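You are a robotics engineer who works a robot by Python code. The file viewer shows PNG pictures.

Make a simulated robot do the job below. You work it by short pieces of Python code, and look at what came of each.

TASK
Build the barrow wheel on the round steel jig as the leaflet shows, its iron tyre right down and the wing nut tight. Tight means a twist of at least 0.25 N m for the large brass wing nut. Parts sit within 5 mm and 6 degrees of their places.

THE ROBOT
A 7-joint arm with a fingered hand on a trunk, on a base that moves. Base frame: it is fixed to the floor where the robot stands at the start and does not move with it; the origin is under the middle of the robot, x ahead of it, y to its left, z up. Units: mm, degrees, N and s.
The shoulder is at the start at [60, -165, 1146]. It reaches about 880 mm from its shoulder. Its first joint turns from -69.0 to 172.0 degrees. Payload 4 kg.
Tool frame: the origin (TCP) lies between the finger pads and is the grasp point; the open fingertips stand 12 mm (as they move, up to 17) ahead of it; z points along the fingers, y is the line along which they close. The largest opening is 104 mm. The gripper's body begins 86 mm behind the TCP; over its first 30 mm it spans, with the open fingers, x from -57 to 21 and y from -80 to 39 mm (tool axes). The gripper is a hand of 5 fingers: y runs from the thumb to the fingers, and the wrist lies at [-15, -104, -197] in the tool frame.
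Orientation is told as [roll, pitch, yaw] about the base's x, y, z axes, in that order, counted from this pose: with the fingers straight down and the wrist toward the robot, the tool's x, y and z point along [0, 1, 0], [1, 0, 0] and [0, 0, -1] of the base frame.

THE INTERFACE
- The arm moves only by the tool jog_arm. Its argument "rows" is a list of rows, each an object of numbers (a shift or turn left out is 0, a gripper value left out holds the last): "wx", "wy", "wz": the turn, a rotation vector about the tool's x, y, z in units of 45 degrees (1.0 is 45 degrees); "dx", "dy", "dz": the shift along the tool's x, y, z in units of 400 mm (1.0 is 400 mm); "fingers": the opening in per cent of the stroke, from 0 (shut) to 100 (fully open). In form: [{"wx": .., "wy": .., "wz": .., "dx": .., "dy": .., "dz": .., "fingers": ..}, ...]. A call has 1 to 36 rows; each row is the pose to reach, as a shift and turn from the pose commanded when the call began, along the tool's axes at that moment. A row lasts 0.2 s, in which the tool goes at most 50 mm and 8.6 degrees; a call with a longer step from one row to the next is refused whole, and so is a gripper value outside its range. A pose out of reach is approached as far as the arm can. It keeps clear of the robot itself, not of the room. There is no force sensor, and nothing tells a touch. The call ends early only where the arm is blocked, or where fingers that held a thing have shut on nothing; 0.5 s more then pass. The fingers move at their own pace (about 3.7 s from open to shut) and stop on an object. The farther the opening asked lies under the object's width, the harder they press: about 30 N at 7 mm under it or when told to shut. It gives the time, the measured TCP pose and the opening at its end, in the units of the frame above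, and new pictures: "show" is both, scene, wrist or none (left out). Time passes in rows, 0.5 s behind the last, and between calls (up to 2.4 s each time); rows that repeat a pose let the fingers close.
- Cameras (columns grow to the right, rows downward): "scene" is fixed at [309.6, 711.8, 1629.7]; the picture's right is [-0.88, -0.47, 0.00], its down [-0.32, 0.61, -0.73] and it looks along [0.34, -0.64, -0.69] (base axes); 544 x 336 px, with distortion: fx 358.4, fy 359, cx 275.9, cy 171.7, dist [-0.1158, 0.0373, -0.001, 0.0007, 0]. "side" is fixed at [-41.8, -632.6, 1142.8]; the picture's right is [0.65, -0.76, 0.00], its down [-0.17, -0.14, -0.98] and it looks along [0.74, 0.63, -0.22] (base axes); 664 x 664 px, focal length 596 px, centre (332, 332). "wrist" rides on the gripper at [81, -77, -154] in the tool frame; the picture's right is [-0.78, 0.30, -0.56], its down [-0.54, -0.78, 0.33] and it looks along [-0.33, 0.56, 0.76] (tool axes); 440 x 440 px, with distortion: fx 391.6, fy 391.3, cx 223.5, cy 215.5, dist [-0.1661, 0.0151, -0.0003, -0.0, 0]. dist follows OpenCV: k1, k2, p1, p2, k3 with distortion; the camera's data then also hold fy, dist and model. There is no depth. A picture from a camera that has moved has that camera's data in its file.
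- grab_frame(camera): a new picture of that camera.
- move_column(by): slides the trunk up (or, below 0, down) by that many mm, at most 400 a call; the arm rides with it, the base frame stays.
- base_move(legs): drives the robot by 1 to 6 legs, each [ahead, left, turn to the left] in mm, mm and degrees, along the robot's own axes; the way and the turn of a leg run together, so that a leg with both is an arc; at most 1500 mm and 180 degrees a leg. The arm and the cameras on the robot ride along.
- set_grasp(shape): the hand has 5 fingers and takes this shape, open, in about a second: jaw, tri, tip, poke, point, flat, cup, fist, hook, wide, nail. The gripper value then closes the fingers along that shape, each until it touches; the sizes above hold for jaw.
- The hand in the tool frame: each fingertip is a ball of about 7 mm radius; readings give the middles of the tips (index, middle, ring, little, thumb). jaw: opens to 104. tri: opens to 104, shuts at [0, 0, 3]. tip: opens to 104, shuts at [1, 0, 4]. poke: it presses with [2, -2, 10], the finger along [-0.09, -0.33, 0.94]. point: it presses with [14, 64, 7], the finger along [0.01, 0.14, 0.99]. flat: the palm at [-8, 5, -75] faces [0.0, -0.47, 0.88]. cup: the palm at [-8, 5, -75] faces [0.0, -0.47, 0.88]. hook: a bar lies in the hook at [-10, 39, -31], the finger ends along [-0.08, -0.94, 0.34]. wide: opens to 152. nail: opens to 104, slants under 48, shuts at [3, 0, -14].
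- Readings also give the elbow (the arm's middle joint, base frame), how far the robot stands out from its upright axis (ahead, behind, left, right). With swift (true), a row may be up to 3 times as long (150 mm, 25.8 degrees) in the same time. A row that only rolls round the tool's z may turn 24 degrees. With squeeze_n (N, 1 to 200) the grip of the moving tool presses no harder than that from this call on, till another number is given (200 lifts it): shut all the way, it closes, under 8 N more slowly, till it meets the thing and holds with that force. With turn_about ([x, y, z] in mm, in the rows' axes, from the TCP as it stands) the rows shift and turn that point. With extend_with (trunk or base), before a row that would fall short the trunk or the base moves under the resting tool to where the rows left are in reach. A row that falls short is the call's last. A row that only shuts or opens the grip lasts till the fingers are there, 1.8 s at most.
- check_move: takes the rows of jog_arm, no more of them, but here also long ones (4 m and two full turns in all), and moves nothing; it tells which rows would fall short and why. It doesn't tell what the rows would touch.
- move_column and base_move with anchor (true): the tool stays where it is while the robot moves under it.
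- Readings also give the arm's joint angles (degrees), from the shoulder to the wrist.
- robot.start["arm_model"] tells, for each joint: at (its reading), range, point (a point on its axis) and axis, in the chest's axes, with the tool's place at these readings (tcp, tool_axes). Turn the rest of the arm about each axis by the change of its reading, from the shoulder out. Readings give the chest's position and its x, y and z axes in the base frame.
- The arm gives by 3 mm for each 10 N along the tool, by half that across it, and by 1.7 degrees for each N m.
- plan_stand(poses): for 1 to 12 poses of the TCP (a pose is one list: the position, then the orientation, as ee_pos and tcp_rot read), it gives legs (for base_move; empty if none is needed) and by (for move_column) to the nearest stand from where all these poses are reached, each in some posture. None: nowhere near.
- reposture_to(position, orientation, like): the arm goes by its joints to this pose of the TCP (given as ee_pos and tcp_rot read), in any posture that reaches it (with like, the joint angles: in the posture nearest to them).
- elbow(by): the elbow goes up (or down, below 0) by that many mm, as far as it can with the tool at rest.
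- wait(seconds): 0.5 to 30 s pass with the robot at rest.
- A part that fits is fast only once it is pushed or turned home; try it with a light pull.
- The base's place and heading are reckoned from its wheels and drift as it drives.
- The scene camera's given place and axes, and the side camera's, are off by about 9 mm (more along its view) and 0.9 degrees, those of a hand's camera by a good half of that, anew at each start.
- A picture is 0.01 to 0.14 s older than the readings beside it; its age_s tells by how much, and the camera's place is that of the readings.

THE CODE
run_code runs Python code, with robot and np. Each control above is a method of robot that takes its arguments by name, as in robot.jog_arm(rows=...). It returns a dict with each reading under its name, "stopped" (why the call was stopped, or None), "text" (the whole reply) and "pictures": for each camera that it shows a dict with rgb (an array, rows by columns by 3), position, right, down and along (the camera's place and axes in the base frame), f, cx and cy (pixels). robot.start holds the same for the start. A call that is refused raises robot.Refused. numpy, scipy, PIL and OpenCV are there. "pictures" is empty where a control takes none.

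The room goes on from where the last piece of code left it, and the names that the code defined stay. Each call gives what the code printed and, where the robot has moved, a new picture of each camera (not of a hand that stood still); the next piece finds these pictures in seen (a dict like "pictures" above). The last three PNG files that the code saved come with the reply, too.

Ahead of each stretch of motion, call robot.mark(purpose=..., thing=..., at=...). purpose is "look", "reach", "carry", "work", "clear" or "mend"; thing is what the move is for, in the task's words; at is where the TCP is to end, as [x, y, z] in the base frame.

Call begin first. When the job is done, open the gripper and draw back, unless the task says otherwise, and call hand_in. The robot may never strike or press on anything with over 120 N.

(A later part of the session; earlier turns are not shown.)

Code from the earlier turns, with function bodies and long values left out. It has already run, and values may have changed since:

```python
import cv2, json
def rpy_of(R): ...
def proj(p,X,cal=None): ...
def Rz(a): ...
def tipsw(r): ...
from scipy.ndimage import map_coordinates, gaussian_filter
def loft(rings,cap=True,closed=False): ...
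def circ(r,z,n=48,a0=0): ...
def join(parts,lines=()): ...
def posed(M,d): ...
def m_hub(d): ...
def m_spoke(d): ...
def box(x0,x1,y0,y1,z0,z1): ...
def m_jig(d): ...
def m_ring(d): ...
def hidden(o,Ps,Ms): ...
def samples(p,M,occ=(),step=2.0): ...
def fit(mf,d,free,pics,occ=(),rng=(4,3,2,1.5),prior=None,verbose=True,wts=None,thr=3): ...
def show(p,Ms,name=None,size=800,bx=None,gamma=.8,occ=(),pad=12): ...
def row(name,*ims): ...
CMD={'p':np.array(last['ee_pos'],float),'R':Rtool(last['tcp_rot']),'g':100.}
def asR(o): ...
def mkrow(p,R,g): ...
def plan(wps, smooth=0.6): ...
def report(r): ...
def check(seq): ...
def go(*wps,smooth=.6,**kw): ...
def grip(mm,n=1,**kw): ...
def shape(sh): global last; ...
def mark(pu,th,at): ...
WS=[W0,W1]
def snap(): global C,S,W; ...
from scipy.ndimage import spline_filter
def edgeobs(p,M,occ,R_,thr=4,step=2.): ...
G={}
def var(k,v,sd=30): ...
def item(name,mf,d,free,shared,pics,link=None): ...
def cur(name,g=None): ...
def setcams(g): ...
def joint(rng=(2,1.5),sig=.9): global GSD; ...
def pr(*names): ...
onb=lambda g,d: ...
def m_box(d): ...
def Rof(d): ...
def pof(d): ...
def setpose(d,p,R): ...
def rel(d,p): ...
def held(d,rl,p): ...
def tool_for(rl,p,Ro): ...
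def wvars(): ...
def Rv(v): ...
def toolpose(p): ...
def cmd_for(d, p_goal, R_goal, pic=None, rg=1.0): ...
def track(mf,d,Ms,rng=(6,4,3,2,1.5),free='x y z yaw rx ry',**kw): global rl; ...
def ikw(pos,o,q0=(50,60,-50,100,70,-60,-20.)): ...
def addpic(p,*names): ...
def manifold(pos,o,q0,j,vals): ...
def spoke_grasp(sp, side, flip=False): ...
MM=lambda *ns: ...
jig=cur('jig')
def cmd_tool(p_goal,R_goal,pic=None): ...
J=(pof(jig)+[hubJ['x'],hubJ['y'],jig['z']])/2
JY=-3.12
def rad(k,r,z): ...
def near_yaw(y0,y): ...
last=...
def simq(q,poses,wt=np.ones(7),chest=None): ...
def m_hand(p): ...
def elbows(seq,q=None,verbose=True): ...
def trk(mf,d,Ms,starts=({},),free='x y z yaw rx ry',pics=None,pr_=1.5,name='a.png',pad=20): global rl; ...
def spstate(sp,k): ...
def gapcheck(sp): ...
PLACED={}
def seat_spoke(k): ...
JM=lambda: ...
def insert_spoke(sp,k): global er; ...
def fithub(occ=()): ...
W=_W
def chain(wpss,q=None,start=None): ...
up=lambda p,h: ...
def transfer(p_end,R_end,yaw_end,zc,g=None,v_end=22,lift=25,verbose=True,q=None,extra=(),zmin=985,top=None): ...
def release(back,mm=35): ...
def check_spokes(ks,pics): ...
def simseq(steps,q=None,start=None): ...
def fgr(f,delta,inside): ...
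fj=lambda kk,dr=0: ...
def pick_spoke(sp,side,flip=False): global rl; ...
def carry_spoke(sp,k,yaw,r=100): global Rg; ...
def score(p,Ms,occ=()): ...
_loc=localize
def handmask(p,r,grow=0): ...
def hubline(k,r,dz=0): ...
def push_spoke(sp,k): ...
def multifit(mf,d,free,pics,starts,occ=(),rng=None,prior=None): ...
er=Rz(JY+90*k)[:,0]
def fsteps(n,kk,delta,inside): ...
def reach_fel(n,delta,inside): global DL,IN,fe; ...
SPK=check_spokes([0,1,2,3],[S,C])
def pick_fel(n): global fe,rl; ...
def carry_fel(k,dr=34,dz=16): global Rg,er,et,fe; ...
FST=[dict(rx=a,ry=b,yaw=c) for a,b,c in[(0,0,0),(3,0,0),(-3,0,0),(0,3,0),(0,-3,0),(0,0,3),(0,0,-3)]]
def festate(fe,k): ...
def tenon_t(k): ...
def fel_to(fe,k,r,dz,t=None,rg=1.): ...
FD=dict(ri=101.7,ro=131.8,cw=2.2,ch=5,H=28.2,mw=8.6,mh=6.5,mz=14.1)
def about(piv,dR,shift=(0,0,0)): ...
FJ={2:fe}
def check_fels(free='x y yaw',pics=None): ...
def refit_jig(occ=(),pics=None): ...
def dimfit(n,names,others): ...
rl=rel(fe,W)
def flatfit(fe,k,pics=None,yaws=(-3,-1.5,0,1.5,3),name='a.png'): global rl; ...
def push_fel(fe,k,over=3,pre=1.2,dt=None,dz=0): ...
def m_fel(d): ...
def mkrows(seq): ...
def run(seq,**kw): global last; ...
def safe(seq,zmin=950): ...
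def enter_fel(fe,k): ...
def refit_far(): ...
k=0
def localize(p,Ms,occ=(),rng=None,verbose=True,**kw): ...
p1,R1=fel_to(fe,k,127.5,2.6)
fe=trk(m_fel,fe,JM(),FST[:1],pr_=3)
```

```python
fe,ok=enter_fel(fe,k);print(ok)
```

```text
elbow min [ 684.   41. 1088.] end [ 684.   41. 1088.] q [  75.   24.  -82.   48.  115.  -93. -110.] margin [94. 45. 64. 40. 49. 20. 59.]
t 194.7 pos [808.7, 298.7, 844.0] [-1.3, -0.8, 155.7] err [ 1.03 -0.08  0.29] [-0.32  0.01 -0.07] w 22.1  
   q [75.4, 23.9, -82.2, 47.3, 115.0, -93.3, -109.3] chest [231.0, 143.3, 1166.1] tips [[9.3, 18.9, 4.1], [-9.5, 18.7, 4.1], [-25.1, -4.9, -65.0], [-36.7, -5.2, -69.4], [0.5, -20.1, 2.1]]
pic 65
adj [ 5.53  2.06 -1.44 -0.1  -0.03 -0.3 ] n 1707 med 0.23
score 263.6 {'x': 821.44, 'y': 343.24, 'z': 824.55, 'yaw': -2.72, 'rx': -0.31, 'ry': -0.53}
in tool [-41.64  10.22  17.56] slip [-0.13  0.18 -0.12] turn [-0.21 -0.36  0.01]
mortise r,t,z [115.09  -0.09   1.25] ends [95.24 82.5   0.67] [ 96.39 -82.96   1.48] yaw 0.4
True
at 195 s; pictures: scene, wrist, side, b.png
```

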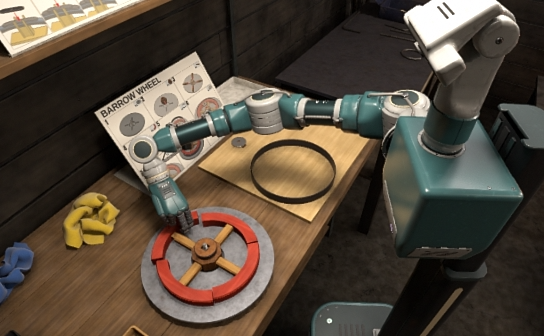

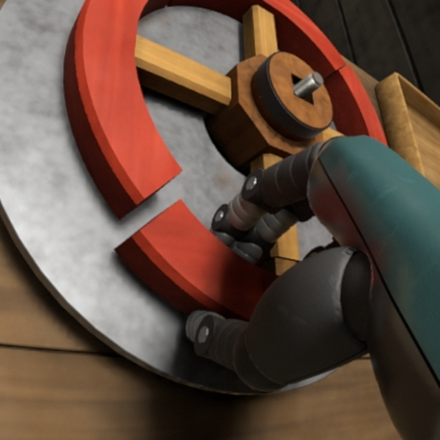

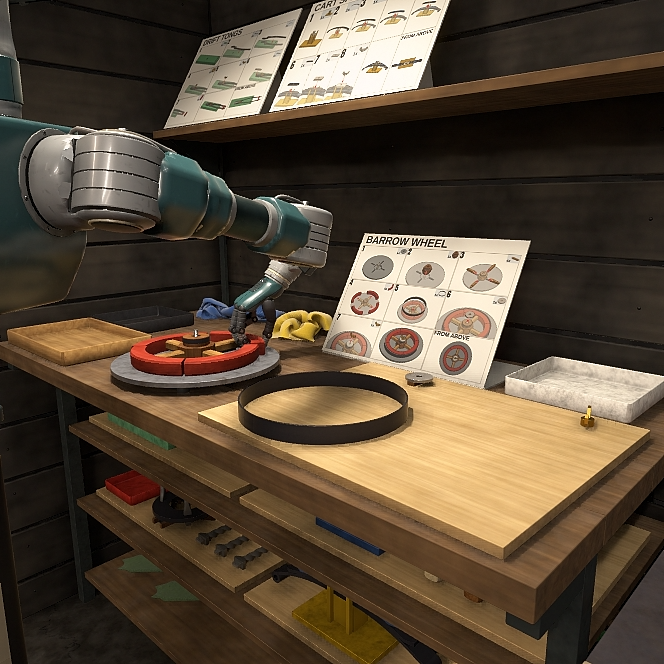

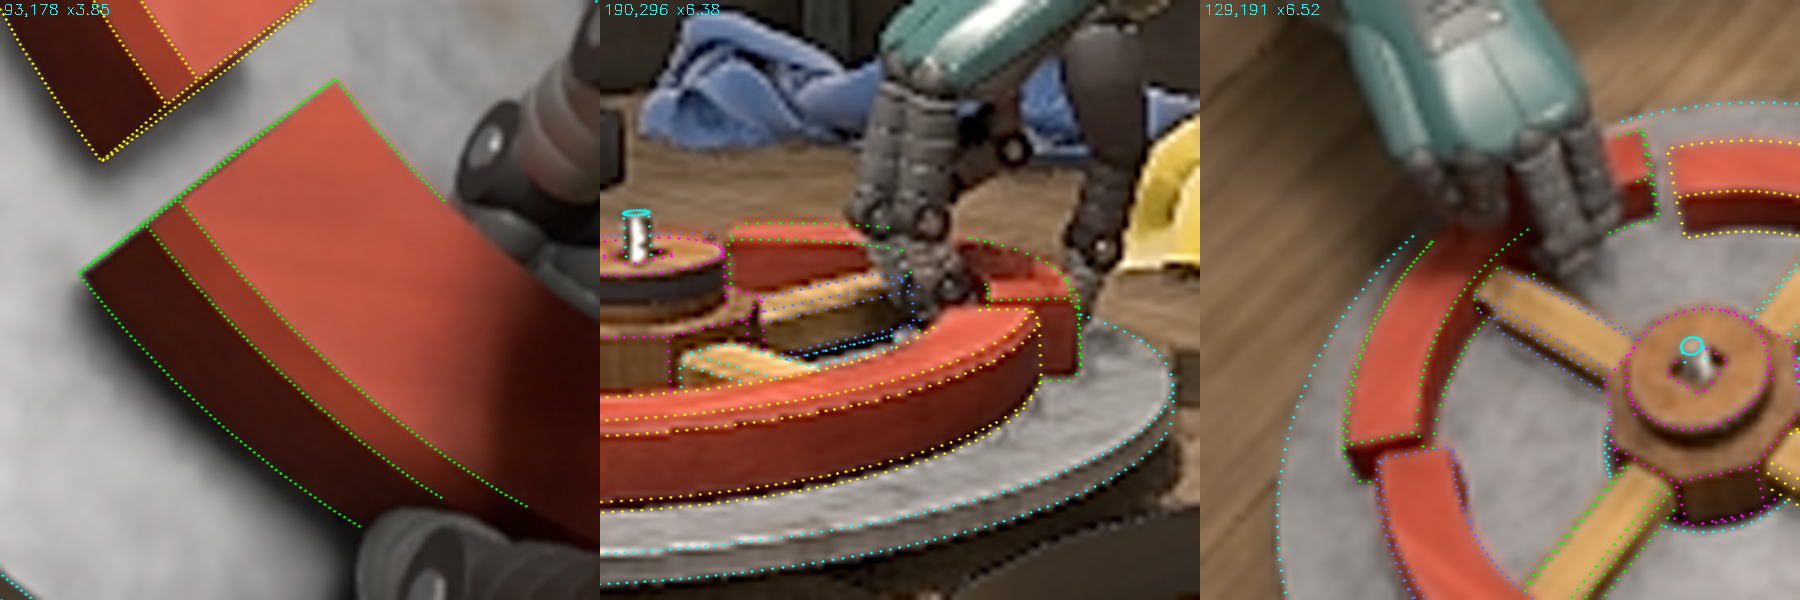

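```python
fe=push_fel(fe,k,over=1.8,pre=.6,dz=-.4); refit_jig([m_fel(fe)]); fe=flatfit(fe,k)
```

```text
mortise r,t,z [115.09  -0.09   1.25] ends [95.24 82.5   0.67] [ 96.39 -82.96   1.48] yaw 0.4
elbow min [ 684.   27. 1085.] end [ 684.   27. 1085.] q [  75.   27.  -82.   54.  115.  -91. -107.] margin [95. 48. 65. 46. 49. 22. 62.]
t 196.4 pos [792.9, 298.0, 842.9] [-1.6, -1.3, 156.1] err [ 0.64 -1.74 -0.41] [0.16 0.34 0.12] w 22.8  
   q [74.4, 26.3, -81.6, 53.7, 114.9, -91.6, -106.4] chest [231.6, 143.2, 1166.8] tips [[8.3, 19.2, 3.0], [-10.4, 18.5, 3.6], [-25.1, -4.9, -65.0], [-36.7, -5.2, -69.4], [2.4, -20.2, 2.0]]
pic 66
adj [ 6.78  7.99 -0.57 -0.15 -0.48  1.18] n 1483 med 0.31
score 156.0 {'x': 809.97, 'y': 344.76, 'yaw': -4.74}
mortise r,t,z [103.55   1.26   0.4 ] ends [86.63 84.5   0.4 ] [ 81.95 -80.9    0.4 ] yaw -1.62
{'x': 692.19, 'y': 352.09, 'yaw': -2.05} n 503 med 0.2
0 centre r,t,z [70.25 -0.51  0.  ] inner tip [17.96  0.2   0.  ] outer tip [122.55  -1.21   0.  ]
1 centre r,t,z [68.73  1.11  0.  ] inner tip [16.43  0.22  0.  ] outer tip [121.02   2.     0.  ]
2 centre r,t,z [68.97  0.28  0.  ] inner tip [16.68 -0.95  0.  ] outer tip [121.25   1.52   0.  ]
3 centre r,t,z [67.29 -0.26  0.  ] inner tip [14.99 -0.31  0.  ] outer tip [119.59  -0.21   0.  ]
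2 mortise r,t,z [103.48   0.37   0.4 ] ends [85.23 83.33  0.4 ] [ 83.19 -82.12   0.4 ] yaw -0.7
3 mortise r,t,z [102.    -0.42   0.4 ] ends [80.49 81.76  0.4 ] [ 84.99 -83.65   0.4 ] yaw 1.56
1 mortise r,t,z [102.48   3.86   0.4 ] ends [85.23 87.04  0.4 ] [ 81.2  -78.37   0.4 ] yaw -1.4
adj [ 6.66  7.81 -0.9  -0.1  -0.44  1.12] n 1709 med 0.17
score 187.7 {'x': 807.33, 'y': 347.15, 'yaw': -5.89}
mortise r,t,z [100.79   3.76   0.4 ] ends [85.54 87.32  0.4 ] [ 77.56 -77.95   0.4 ] yaw -2.77
at 196 s; pictures: scene, wrist, side, a.png
```

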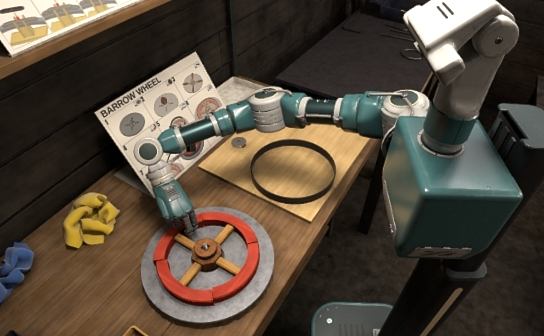

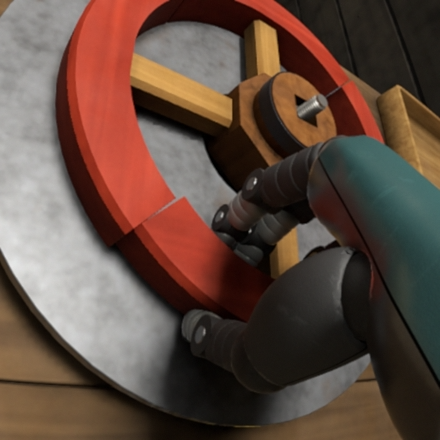

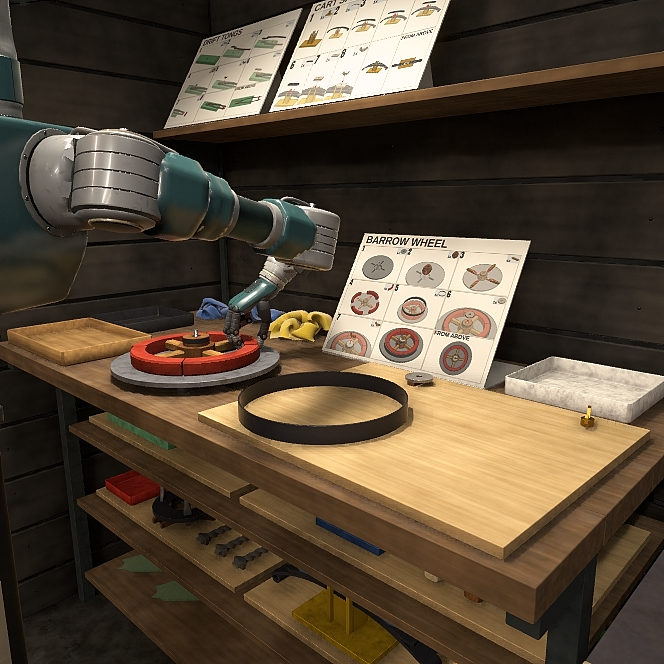

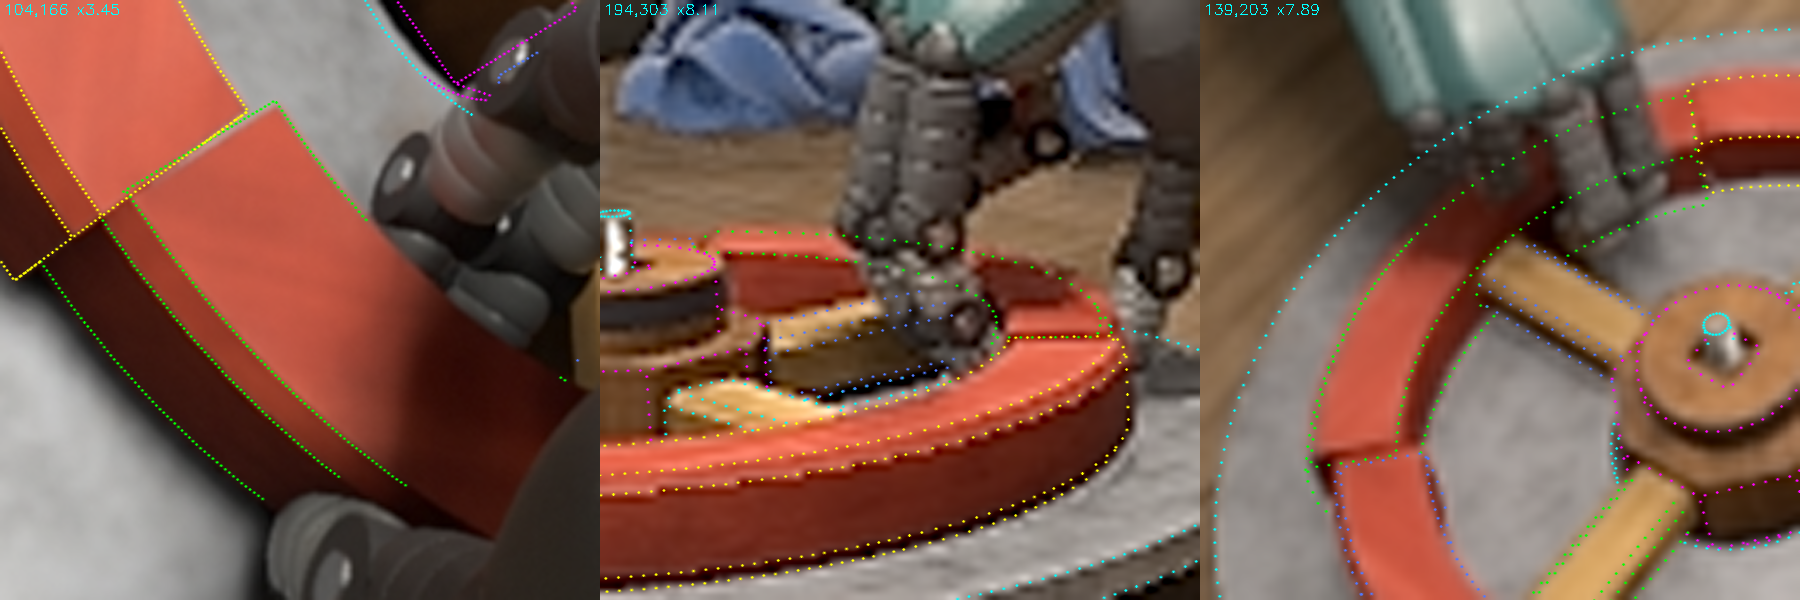

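```python
row('a.png',show(W,JM()+[m_fel(fe)],size=900),show(C,JM()+[m_fel(fe)],size=900))
```

```text
at 196 s; pictures: a.png
```

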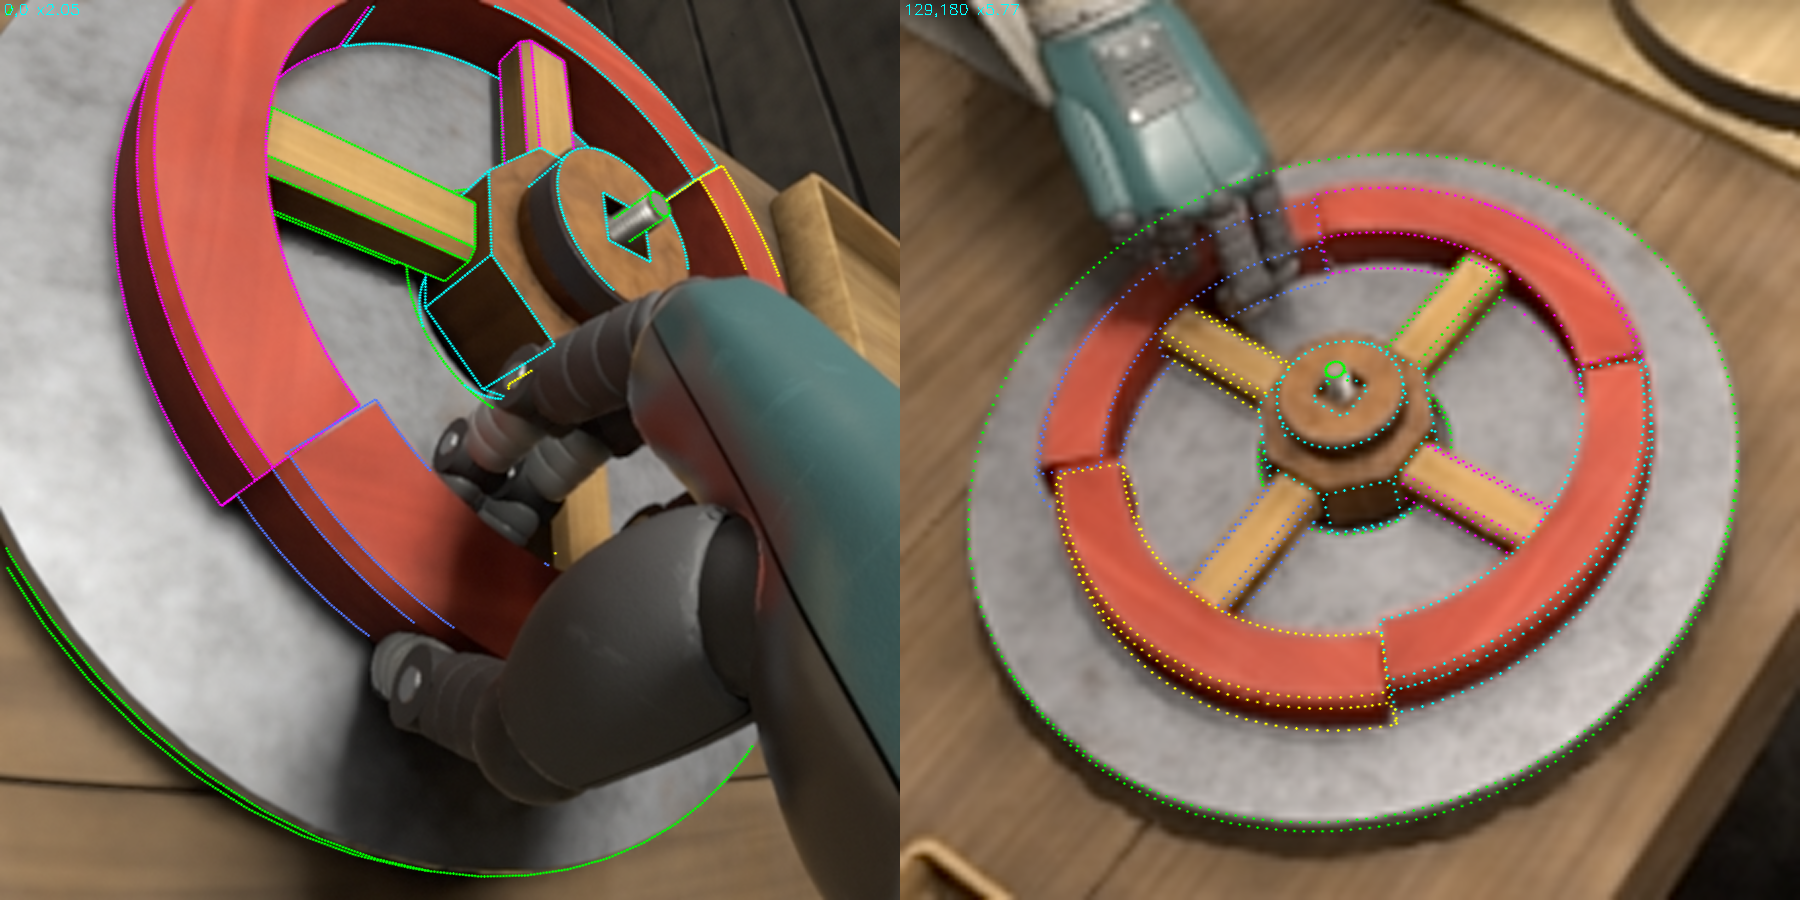

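```python
print(FD,jig,cur('hubJ'),SPK[0])
FJ[0]=fe;PLACED['f0']=m_fel(fe)
W['adj']=WS[-2]['adj'].copy()
localize(W,MM('jig'),MM('hubJ')+list(PLACED.values()),rng=(4,2.5,1.5))
row('a.png',show(W,JM(),size=900),show(C,JM(),size=900))
```

```text
{'ri': 101.9, 'ro': 131.5, 'cw': 2.7, 'ch': 4, 'H': 28, 'mw': 8.6, 'mh': 6.5, 'mz': 14.1, 'ha': 44.75} {'x': np.float64(693.5924246414706), 'y': np.float64(350.1267547524755), 'z': np.float64(823.1720293381093), 'yaw': np.float64(-3.1885840146676188), 'R': np.float64(171.90158466164797), 'T': np.float64(8.977310188437256), 'rr': np.float64(43.33733094737181), 'r0': np.float64(46.95199441348112), 'r1': np.float64(98.36348525044393), 'rw': np.float64(4.973499839570733), 'rh': np.float64(4.16751703998596), 'sq': np.float64(8.318566787791802), 'dep': np.float64(20.08731973853869), 'ph': np.float64(44.526611664702195), 'pc': 5, 'pw': 2.5, 'sr': 4, 'sh': np.float64(62.58753682983125), 'rx': 0, 'ry': 0} {'x': np.float64(692.193336215677), 'y': np.float64(352.09389273261746), 'z': np.float64(802.7150971615514), 'yaw': np.float64(-2.0483648553688023), 'H': np.float64(68.63195679956063), 'a': np.float64(36.67666356110056), 'rc': np.float64(27.216593580334294), 'hb': np.float64(16.33269994134595), 'sq': np.float64(8.770607587978956), 'mw': np.float64(8.437208570771936), 'mh': np.float64(6.588293224049576), 'rx': np.float64(-0.08947664649035467), 'ry': np.float64(-0.2176255431606123)} {'z': np.float64(837.5), 'w': np.float64(11.174878086641579), 'h': np.float64(9.010181849755115), 'c': np.float64(2.9854382247455282), 'Lb': np.float64(32.34623904953047), 'tw': np.float64(8.203228026455436), 'th': np.float64(5.909058591192723), 'tc': np.float64(2.2596592253261165), 'tl': np.float64(4.7883388014489014), 't1': np.float64(20.005827562868614), 't2':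 np.float64(19.8217922132328), 'rx': np.float64(0.0), 'ry': np.float64(0.0), 'x': np.float64(763.6716093199141), 'y': np.float64(345.8902199391794), 'yaw': np.float64(-3.892839967229369)}
adj [ 6.05  2.91 -2.57  0.19 -0.2   0.18] n 420 med 0.31
at 196 s; pictures: a.png
```

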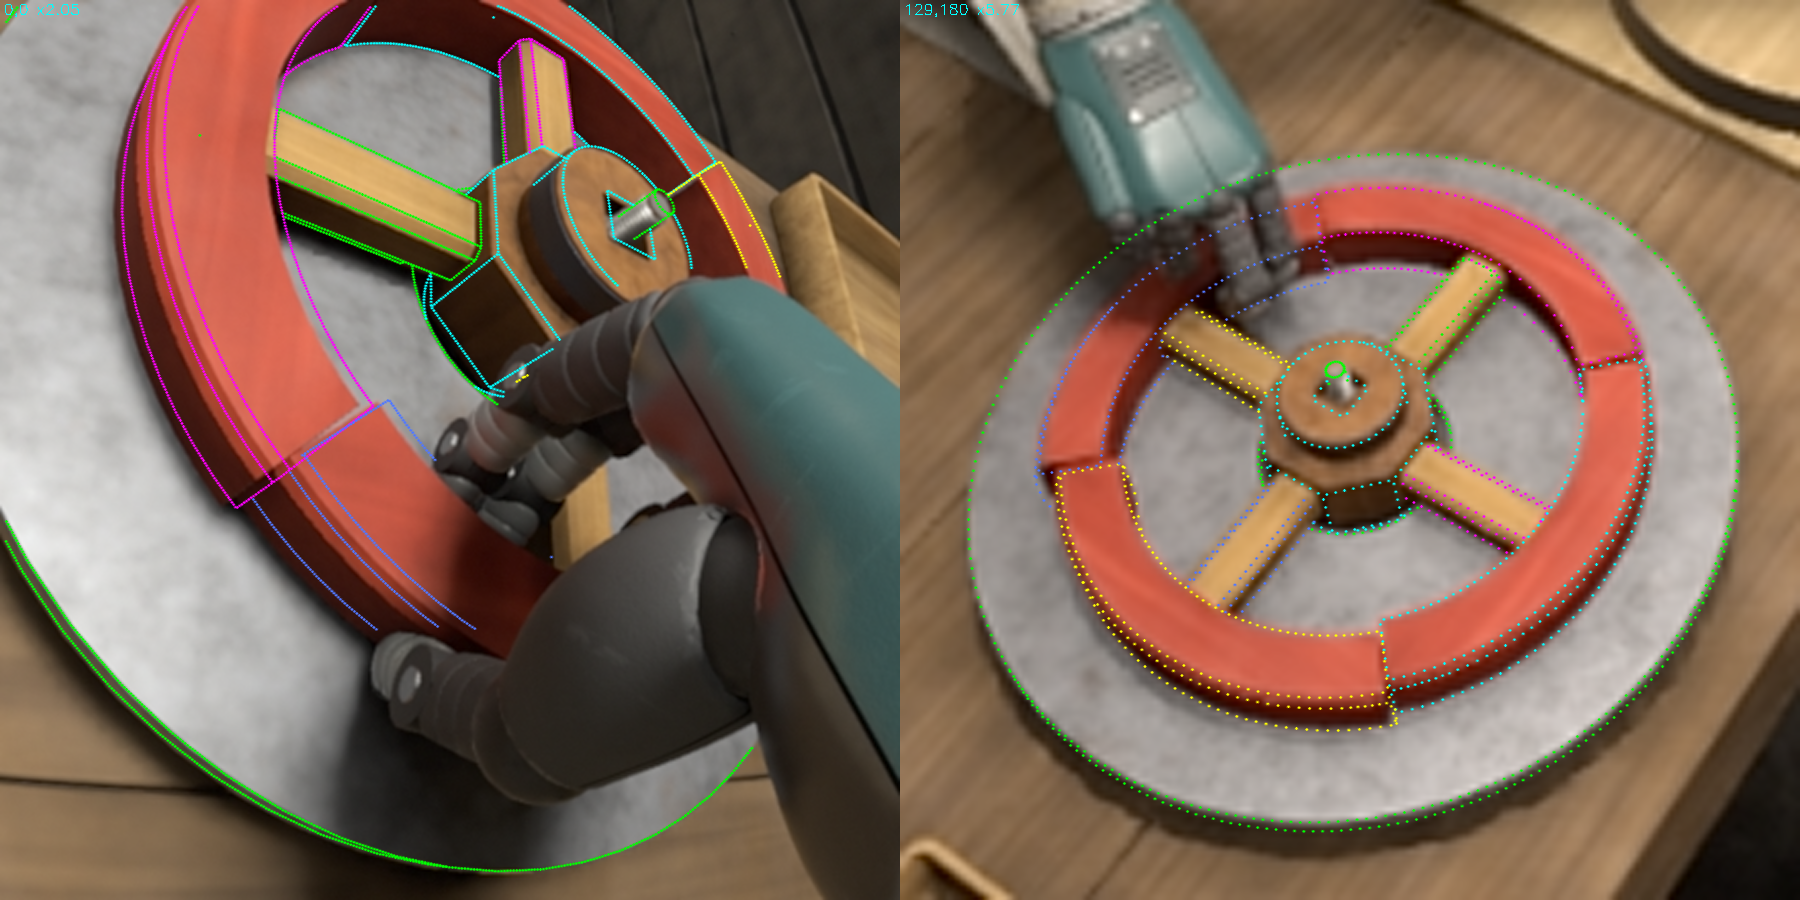

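```python
def ringstate():
    for kk in sorted(FJ):
        f=FJ[kk];o=[]
        for a in(-44,-22,0,22,44):
            v=pof(f)+Rof(f)@(Rz(a)@[131.5,0,0]-[115,0,0])-J;o.append(np.hypot(v[0],v[1])-131.5)
        Rk=Rz(JY+90*kk);m=Rk.T@(pof(f)+Rof(f)@[-13,0,0]-J)
        print('f%d r %.1f t %.1f yaw %.1f  out'%(kk,m[0],m[1],(f['yaw']-JY-90*kk+180)%360-180),np.round(o,1))
def refit2(useW=True,occ=(),its=2,name='a.png'):
    occ=list(occ);pics=[W,C] if useW else [C]
    G['hubJ.x'],G['hubJ.y']=J[0],J[1]
    for it in range(its):
        if useW: localize(W,MM('jig','hubJ'),list(PLACED.values())+occ,rng=(3,2,1.5),verbose=it==its-1)
        hh=fit(m_hub,dict(cur('hubJ'),x=J[0],y=J[1]),'x y yaw',pics,occ=MM('jig')+list(PLACED.values())+occ,rng=(2.5,1.5),prior=dict(x=.05,y=.05,yaw=1),verbose=it==its-1);G['hubJ.x'],G['hubJ.y'],G['hubJ.yaw']=np.clip(hh['x'],J[0]-.5,J[0]+.5),np.clip(hh['y'],J[1]-.5,J[1]+.5),hh['yaw']
        for D,mf,c,sts in((FJ,m_fel,'f',[(0,0,0),(2,0,0),(-2,0,0),(0,2,0),(0,-2,0),(0,0,1.5),(0,0,-1.5),(2,-2,0),(-2,2,0),(2,2,0),(-2,-2,0)]),(SPK,m_spoke,'s',[(0,0,0),(1.5,0,0),(-1.5,0,0),(0,1.5,0),(0,-1.5,0)])):
            for kk in D:
                oc=MM('jig','hubJ')+[m for n,m in PLACED.items() if n!=c+'%d'%kk]+occ;best=None;pp=pics+[S]*(c=='f')
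                for s in (sts if it==0 else sts[:1]):
                    d=dict(D[kk]);d['x']+=s[0];d['y']+=s[1];d['yaw']+=s[2]
                    e=fit(mf,d,'x y yaw',pp,occ=oc,rng=(3,2,1.5),prior=dict(x=1,y=1,yaw=1),verbose=False);sc=sum(score(p,[mf(e)],oc) for p in pp)
                    if best is None or sc>best[0]: best=(sc,e)
                D[kk]=best[1];PLACED[c+'%d'%kk]=mf(D[kk])
    for kk in sorted(SPK): print(kk,end=' ');spstate(SPK[kk],kk)
    ringstate();row(name,*[show(p,JM()+occ,size=900) for p in([W,C] if useW else [C,S])])
refit2()
```

```text
adj [ 6.43  3.5  -1.93  0.04 -0.18  0.29] n 637 med 0.28
{'x': 693.7, 'y': 350.1, 'yaw': -2.98} n 507 med 0.24
0 centre r,t,z [69.7  -0.64  0.  ] inner tip [17.4  -0.05  0.  ] outer tip [122.    -1.22   0.  ]
1 centre r,t,z [68.99  1.07  0.  ] inner tip [16.7   0.13  0.  ] outer tip [121.28   2.02   0.  ]
2 centre r,t,z [68.34  0.74  0.  ] inner tip [16.04  0.47  0.  ] outer tip [120.64   1.01   0.  ]
3 centre r,t,z [69.16  0.35  0.  ] inner tip [16.86  0.94  0.  ] outer tip [121.46  -0.24   0.  ]
f0 r 102.3 t 1.0 yaw -3.0  out [-4.2 -2.1  0.3  2.6  4.6]
f1 r 102.3 t 2.2 yaw -1.8  out [-3.6 -1.8  0.3  2.3  4. ]
f2 r 103.2 t 1.2 yaw -0.4  out [-0.5  0.4  1.2  1.9  2.3]
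f3 r 103.8 t -0.3 yaw 0.6  out [2.3 2.2 1.8 1.2 0.4]
at 196 s; pictures: a.png
```

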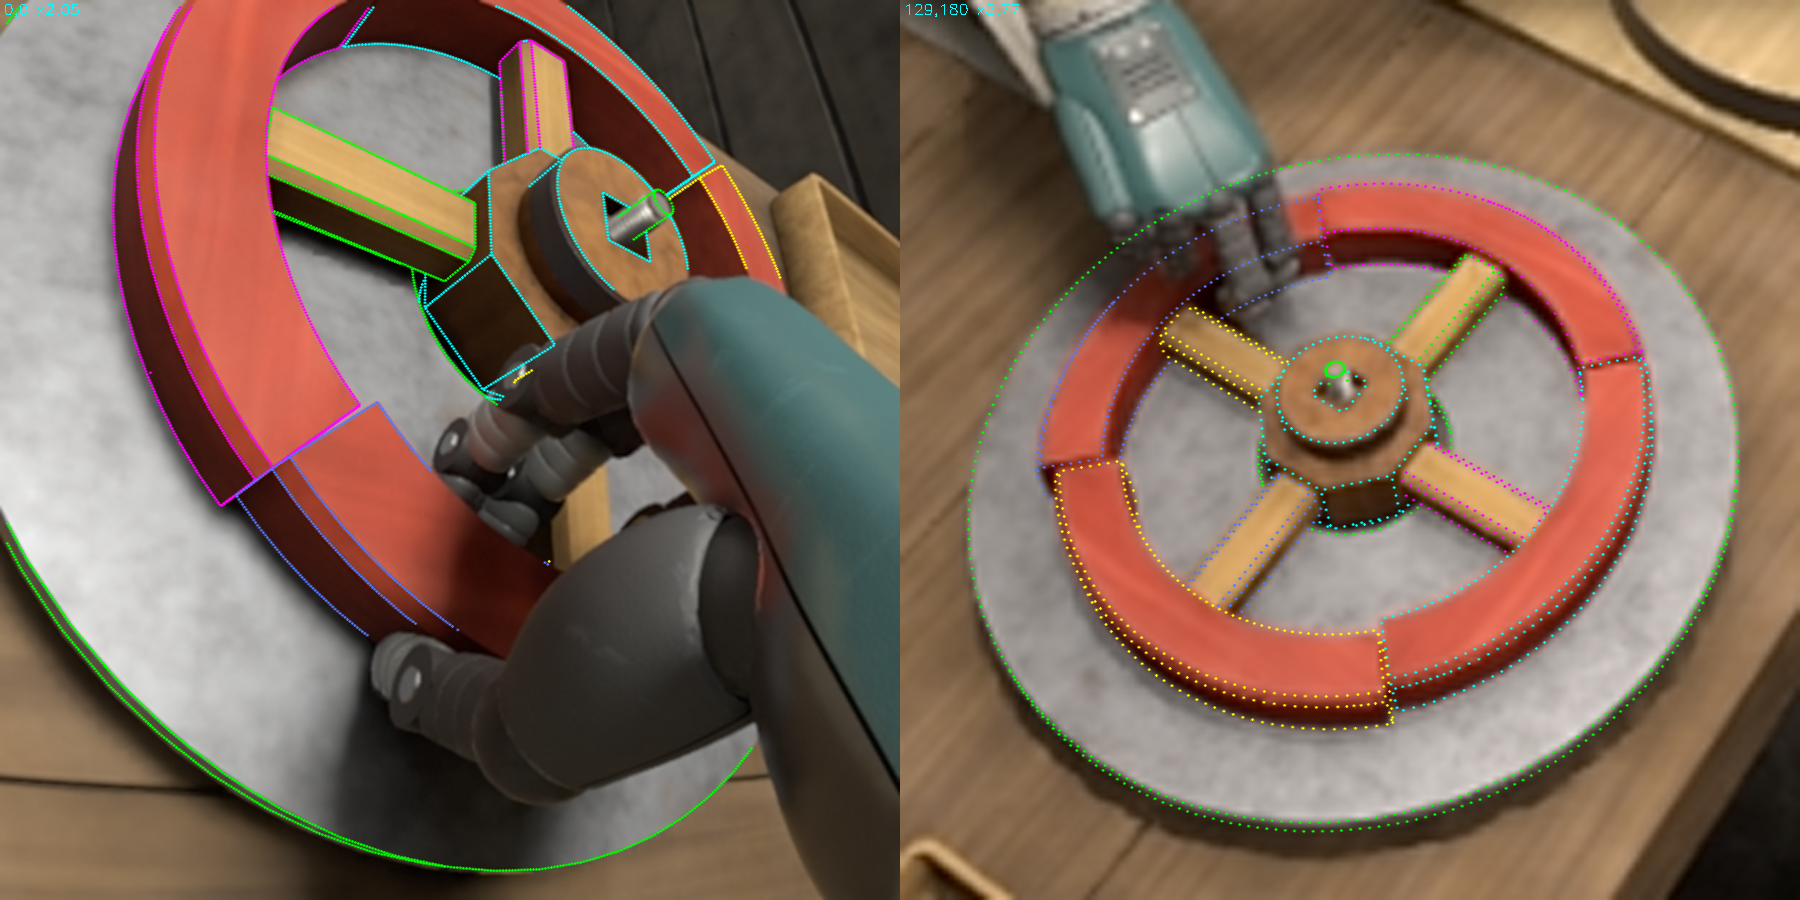

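```python
print(toolpose(W)[0],rpy_of(toolpose(W)[1]))
simseq([('j132',rad(1.5,117,845),132),('j42',rad(.5,117,845),42),('j222',rad(2.5,117,845),42),('j312',rad(3.5,117,845),132)])
```

```text
[798.24 302.48 840.93] [ -1.69  -1.07 156.43]
j132 path: rows 13 bow 0 f [0.65 0.9 ] elbow z 1074 q [ 73.  22. -88.  88. 102. -59. -50.] margin [92. 45. 59. 52. 47. 21. 66.]
j42 path: rows 19 bow 0 f [0.33 0.67] elbow z 1077 q [ 78.  26. -94.  89.  48. -57.  59.] margin [ 86.  46.  53.  48.  60.  53. 113.]
j222 path: rows 13 bow 0 f [0.33 0.67] elbow z 1091 q [  73.   48. -101.  137.   28.  -75.   82.] margin [ 87.  49.  46.   4. 112.  38.  90.]
j312 path: rows 19 bow 0 f [0.1  0.35] elbow z 1095 q [ 77.  43. -90.  77. 120. -71. -83.] margin [83. 66. 47.  4. 43. 38. 89.]
at 196 s; pictures: none, as the robot has not moved
```

```python
def jang(k):
    a=pof(FJ[k])+Rof(FJ[k])@(Rz(44.75)@[125,0,0]-[115,0,0])-J;return np.degrees(np.arctan2(a[1],a[0]))
th=jang(1);print(th)
E=lambda a:Rz(a)@[1.,0,0]
Jz=lambda z:np.array([J[0],J[1],z])
pg=Jz(842)+E(th)*113.5-[1.8,4.3,-1.8]
mark('clear','felloe',CMD['p']);release(np.array([1.0,-1.5,0]),46)
mark('reach','felloe',pg)
sq,q=transfer(pg,asR(th),th,912,g=54,v_end=18);run(safe(sq));CMD['yaw']=th;snap()
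W['adj']=np.array([1.8,4.3,-1.8,0,0,0]);localize(W,MM('jig','hubJ'),list(PLACED.values()));refit2()
```

```text
131.48063385865993
t 198.2 pos [792.8, 298.4, 842.0] [-1.6, -1.2, 156.2] err [-0.46  0.16 -1.31] [0.12 0.25 0.22] w 46.9  
   q [74.4, 26.1, -81.5, 53.1, 114.9, -91.9, -106.9] chest [229.6, 141.7, 1166.2] tips [[9.3, 30.0, 3.9], [-9.1, 29.9, 3.3], [-24.5, -7.1, -57.1], [-36.9, -8.7, -61.8], [0.2, -31.6, 3.3]]
path: rows 14 bow 0 f [0.33 0.67] elbow z 1074 q [ 73.  23. -88.  88. 102. -59. -50.] margin [91. 46. 59. 51. 47. 20. 65.]
elbow min [ 678.   44. 1074.] end [ 678.   44. 1074.] q [ 73.  23. -88.  88. 102. -59. -50.] margin [91. 46. 59. 51. 47. 20. 65.]
t 201.9 pos [615.3, 431.5, 842.9] [0.2, -0.2, 131.7] err [-1.27  0.55 -0.9 ] [0.02 0.28 0.22] w 53.2  
   q [73.6, 22.9, -88.4, 88.0, 102.8, -58.4, -50.4] chest [229.8, 143.1, 1165.8] tips [[8.8, 33.9, 3.6], [-8.7, 34.3, 3.7], [-25.8, -7.5, -55.4], [-35.9, -7.8, -62.1], [0.1, -34.6, 3.6]]
pic 67
adj [ 1.34  3.97 -1.93 -0.   -0.03  0.04] n 174 med 0.12
adj [ 1.34  3.97 -1.94 -0.   -0.03  0.04] n 173 med 0.12
{'x': 693.55, 'y': 350.22, 'yaw': -2.65} n 134 med 0.36
0 centre r,t,z [71.23 -1.57  0.  ] inner tip [18.93 -1.37  0.  ] outer tip [123.53  -1.78   0.  ]
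1 centre r,t,z [69.28  1.35  0.  ] inner tip [16.99  0.28  0.  ] outer tip [121.57   2.43   0.  ]
2 centre r,t,z [69.34 -0.19  0.  ] inner tip [17.04  0.06  0.  ] outer tip [121.64  -0.43   0.  ]
3 centre r,t,z [69.36 -0.92  0.  ] inner tip [17.07 -0.26  0.  ] outer tip [121.66  -1.57   0.  ]
f0 r 102.1 t -1.7 yaw -2.8  out [-2.3 -1.2  0.1  1.4  2.4]
f1 r 103.0 t 3.8 yaw -1.3  out [-3.5 -1.3  1.   3.2  4.9]
f2 r 104.2 t -0.7 yaw -1.3  out [0.5 1.5 2.2 2.7 2.7]
f3 r 103.7 t -2.3 yaw -0.2  out [ 2.6  2.4  1.7  0.8 -0.2]
at 202 s; pictures: scene, wrist, side, a.png
```

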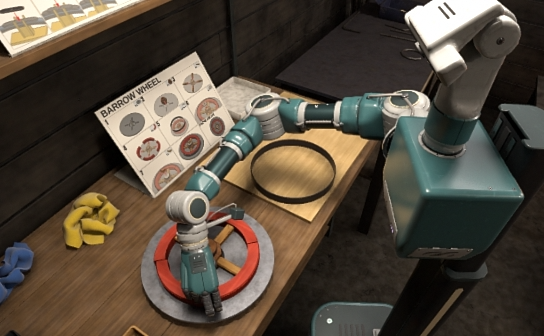

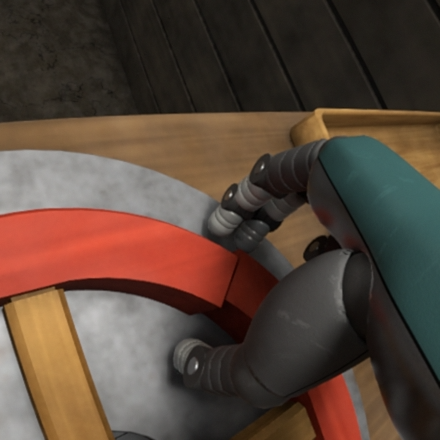

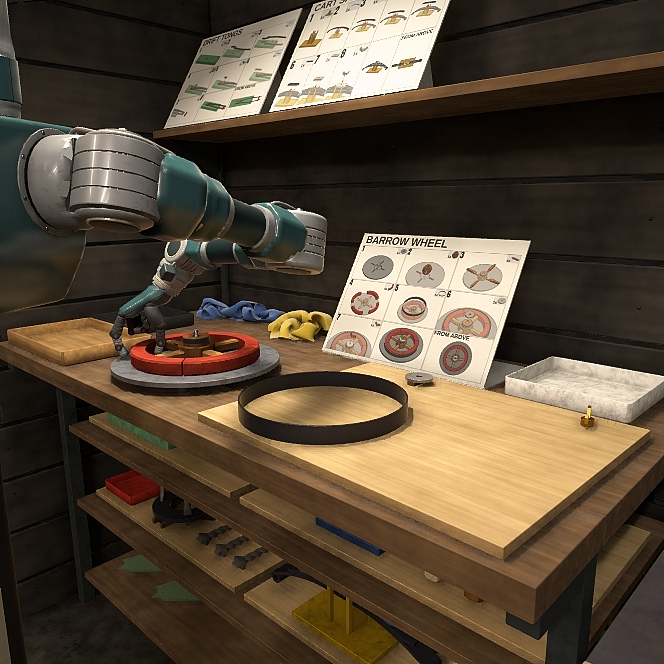

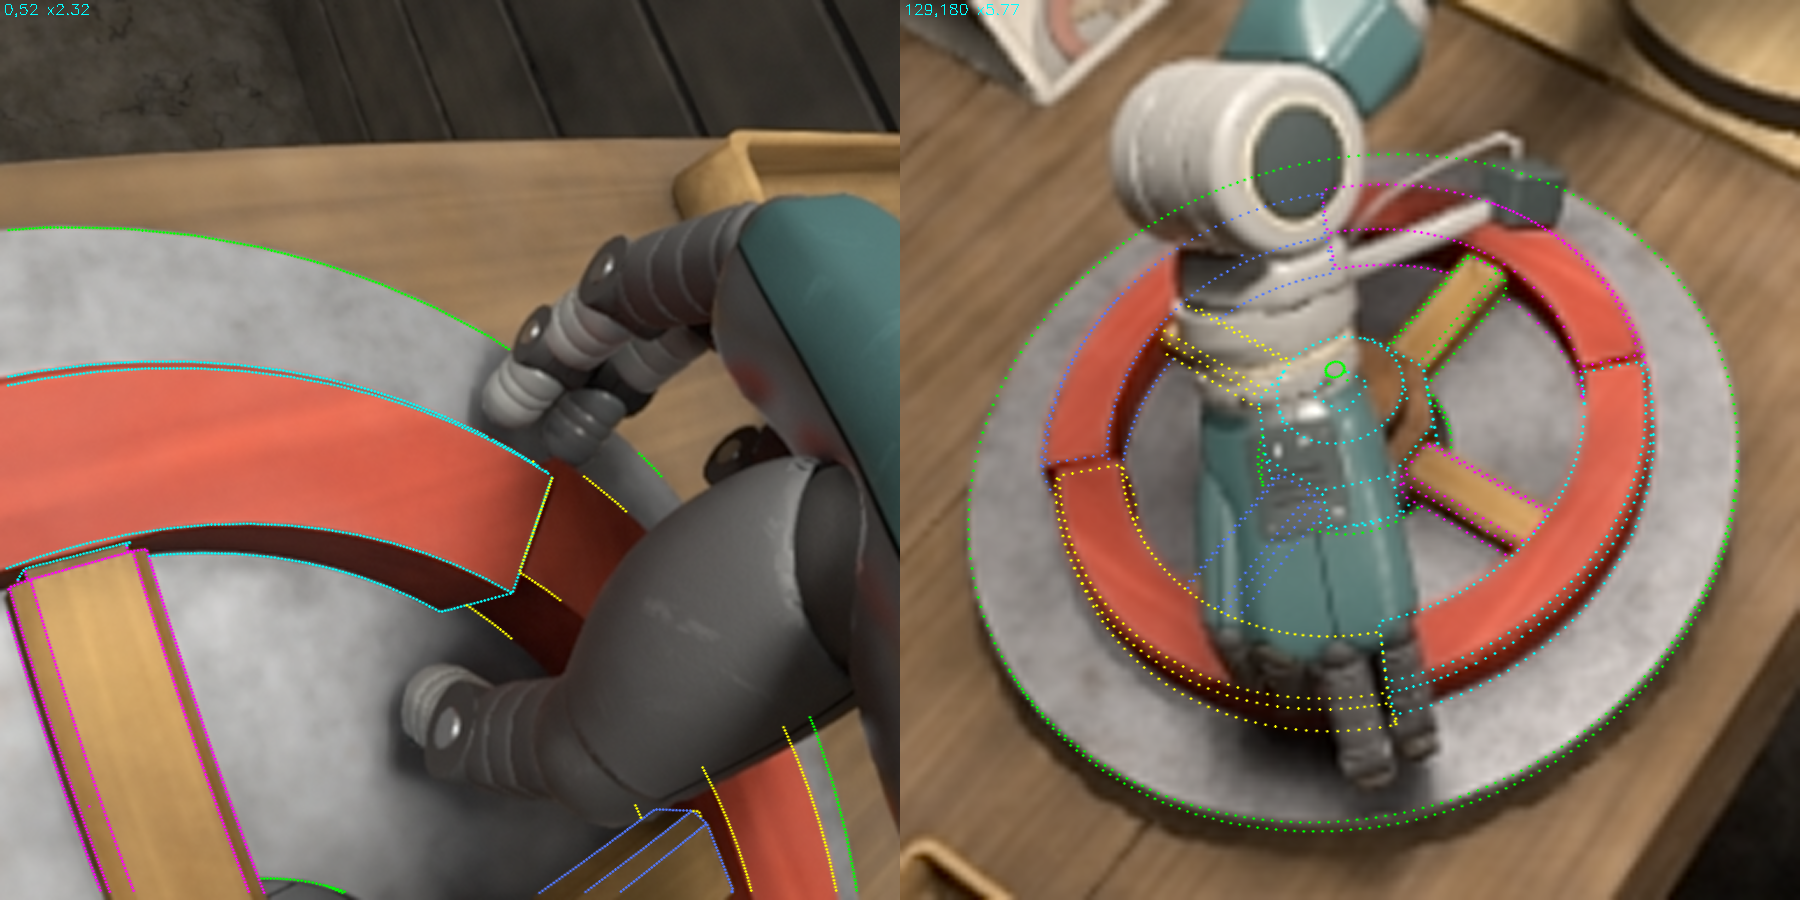

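```python
def tipr():
    t,R=toolpose(W);T=np.array(last['fingertips'])@R.T+t;d=T[:,:2]-J[:2]
    r=np.hypot(*d.T);print('tips r',r[[0,1,4]],'ang',np.degrees(np.arctan2(d[:,1],d[:,0]))[[0,1,4]],'z',T[[0,1,4],2]);return r
def handmasks(extra=()):
    Hm=m_hand(W)
    for p in(S,C):
        m=np.zeros(p['rgb'].shape[:2],np.uint8)
        for f in proj(p,Hm['V'])[Hm['F']]: cv2.fillConvexPoly(m,np.round(f-.5).astype(np.int32),1)
        p['mask']=m>0
r=tipr();d=r[1]-7-130.3;print(d)
p1=CMD['p']-E(th)*d;mark('work','felloe',p1)
run(safe(plan([(p1,None,None,3)])));snap();handmasks()
W['adj']=WS[-2]['adj'].copy();localize(W,MM('jig','hubJ'),list(PLACED.values()),rng=(4,2.5,1.5));refit2();tipr()
```

```text
tips r [148.32 148.79  79.6 ] ang [134.82 128.07 131.26] z [837.68 837.54 837.51]
11.494960583564477
elbow min [ 679.   44. 1076.] end [ 680.   36. 1076.] q [ 74.  25. -88.  89. 103. -59. -52.] margin [ 96.  47.  59.  55.  61.  56. 120.]
t 203.3 pos [624.3, 422.9, 843.2] [0.2, -0.2, 131.7] err [ 0.12  0.56 -0.6 ] [0.02 0.28 0.22] w 53.5  
   q [73.3, 24.3, -87.9, 88.2, 103.3, -59.1, -51.7] chest [229.8, 143.0, 1165.8] tips [[8.8, 33.9, 3.6], [-8.7, 34.3, 3.7], [-25.8, -7.5, -55.4], [-35.9, -7.8, -62.1], [0.1, -34.6, 3.6]]
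pic 68
adj [ 1.92  3.46 -2.64  0.08 -0.    0.1 ] n 262 med 0.12
adj [ 1.93  3.61 -2.63  0.07  0.01  0.06] n 263 med 0.12
{'x': 693.54, 'y': 350.23, 'yaw': -3.14} n 88 med 0.12
0 centre r,t,z [71.23 -1.57  0.  ] inner tip [18.93 -1.37  0.  ] outer tip [123.53  -1.78   0.  ]
1 centre r,t,z [69.2   1.06  0.  ] inner tip [16.9   0.75  0.  ] outer tip [121.5    1.37   0.  ]
2 centre r,t,z [69.38 -0.09  0.  ] inner tip [17.08  0.09  0.  ] outer tip [121.68  -0.28   0.  ]
3 centre r,t,z [69.58 -0.88  0.  ] inner tip [17.28 -0.19  0.  ] outer tip [121.87  -1.56   0.  ]
f0 r 102.2 t -1.6 yaw -2.7  out [-2.1 -1.   0.2  1.4  2.4]
f1 r 102.3 t 2.2 yaw 0.3  out [-0.9 -0.3  0.3  0.9  1.4]
f2 r 104.4 t -0.4 yaw -1.2  out [0.5 1.6 2.4 2.9 2.9]
f3 r 103.9 t -2.5 yaw -0.3  out [2.8 2.5 1.9 1.  0. ]
tips r [136.31 136.72  67.53] ang [135.36 128.01 131.65] z [837.78 837.63 837.62]
at 203 s; pictures: scene, wrist, side, a.png
```

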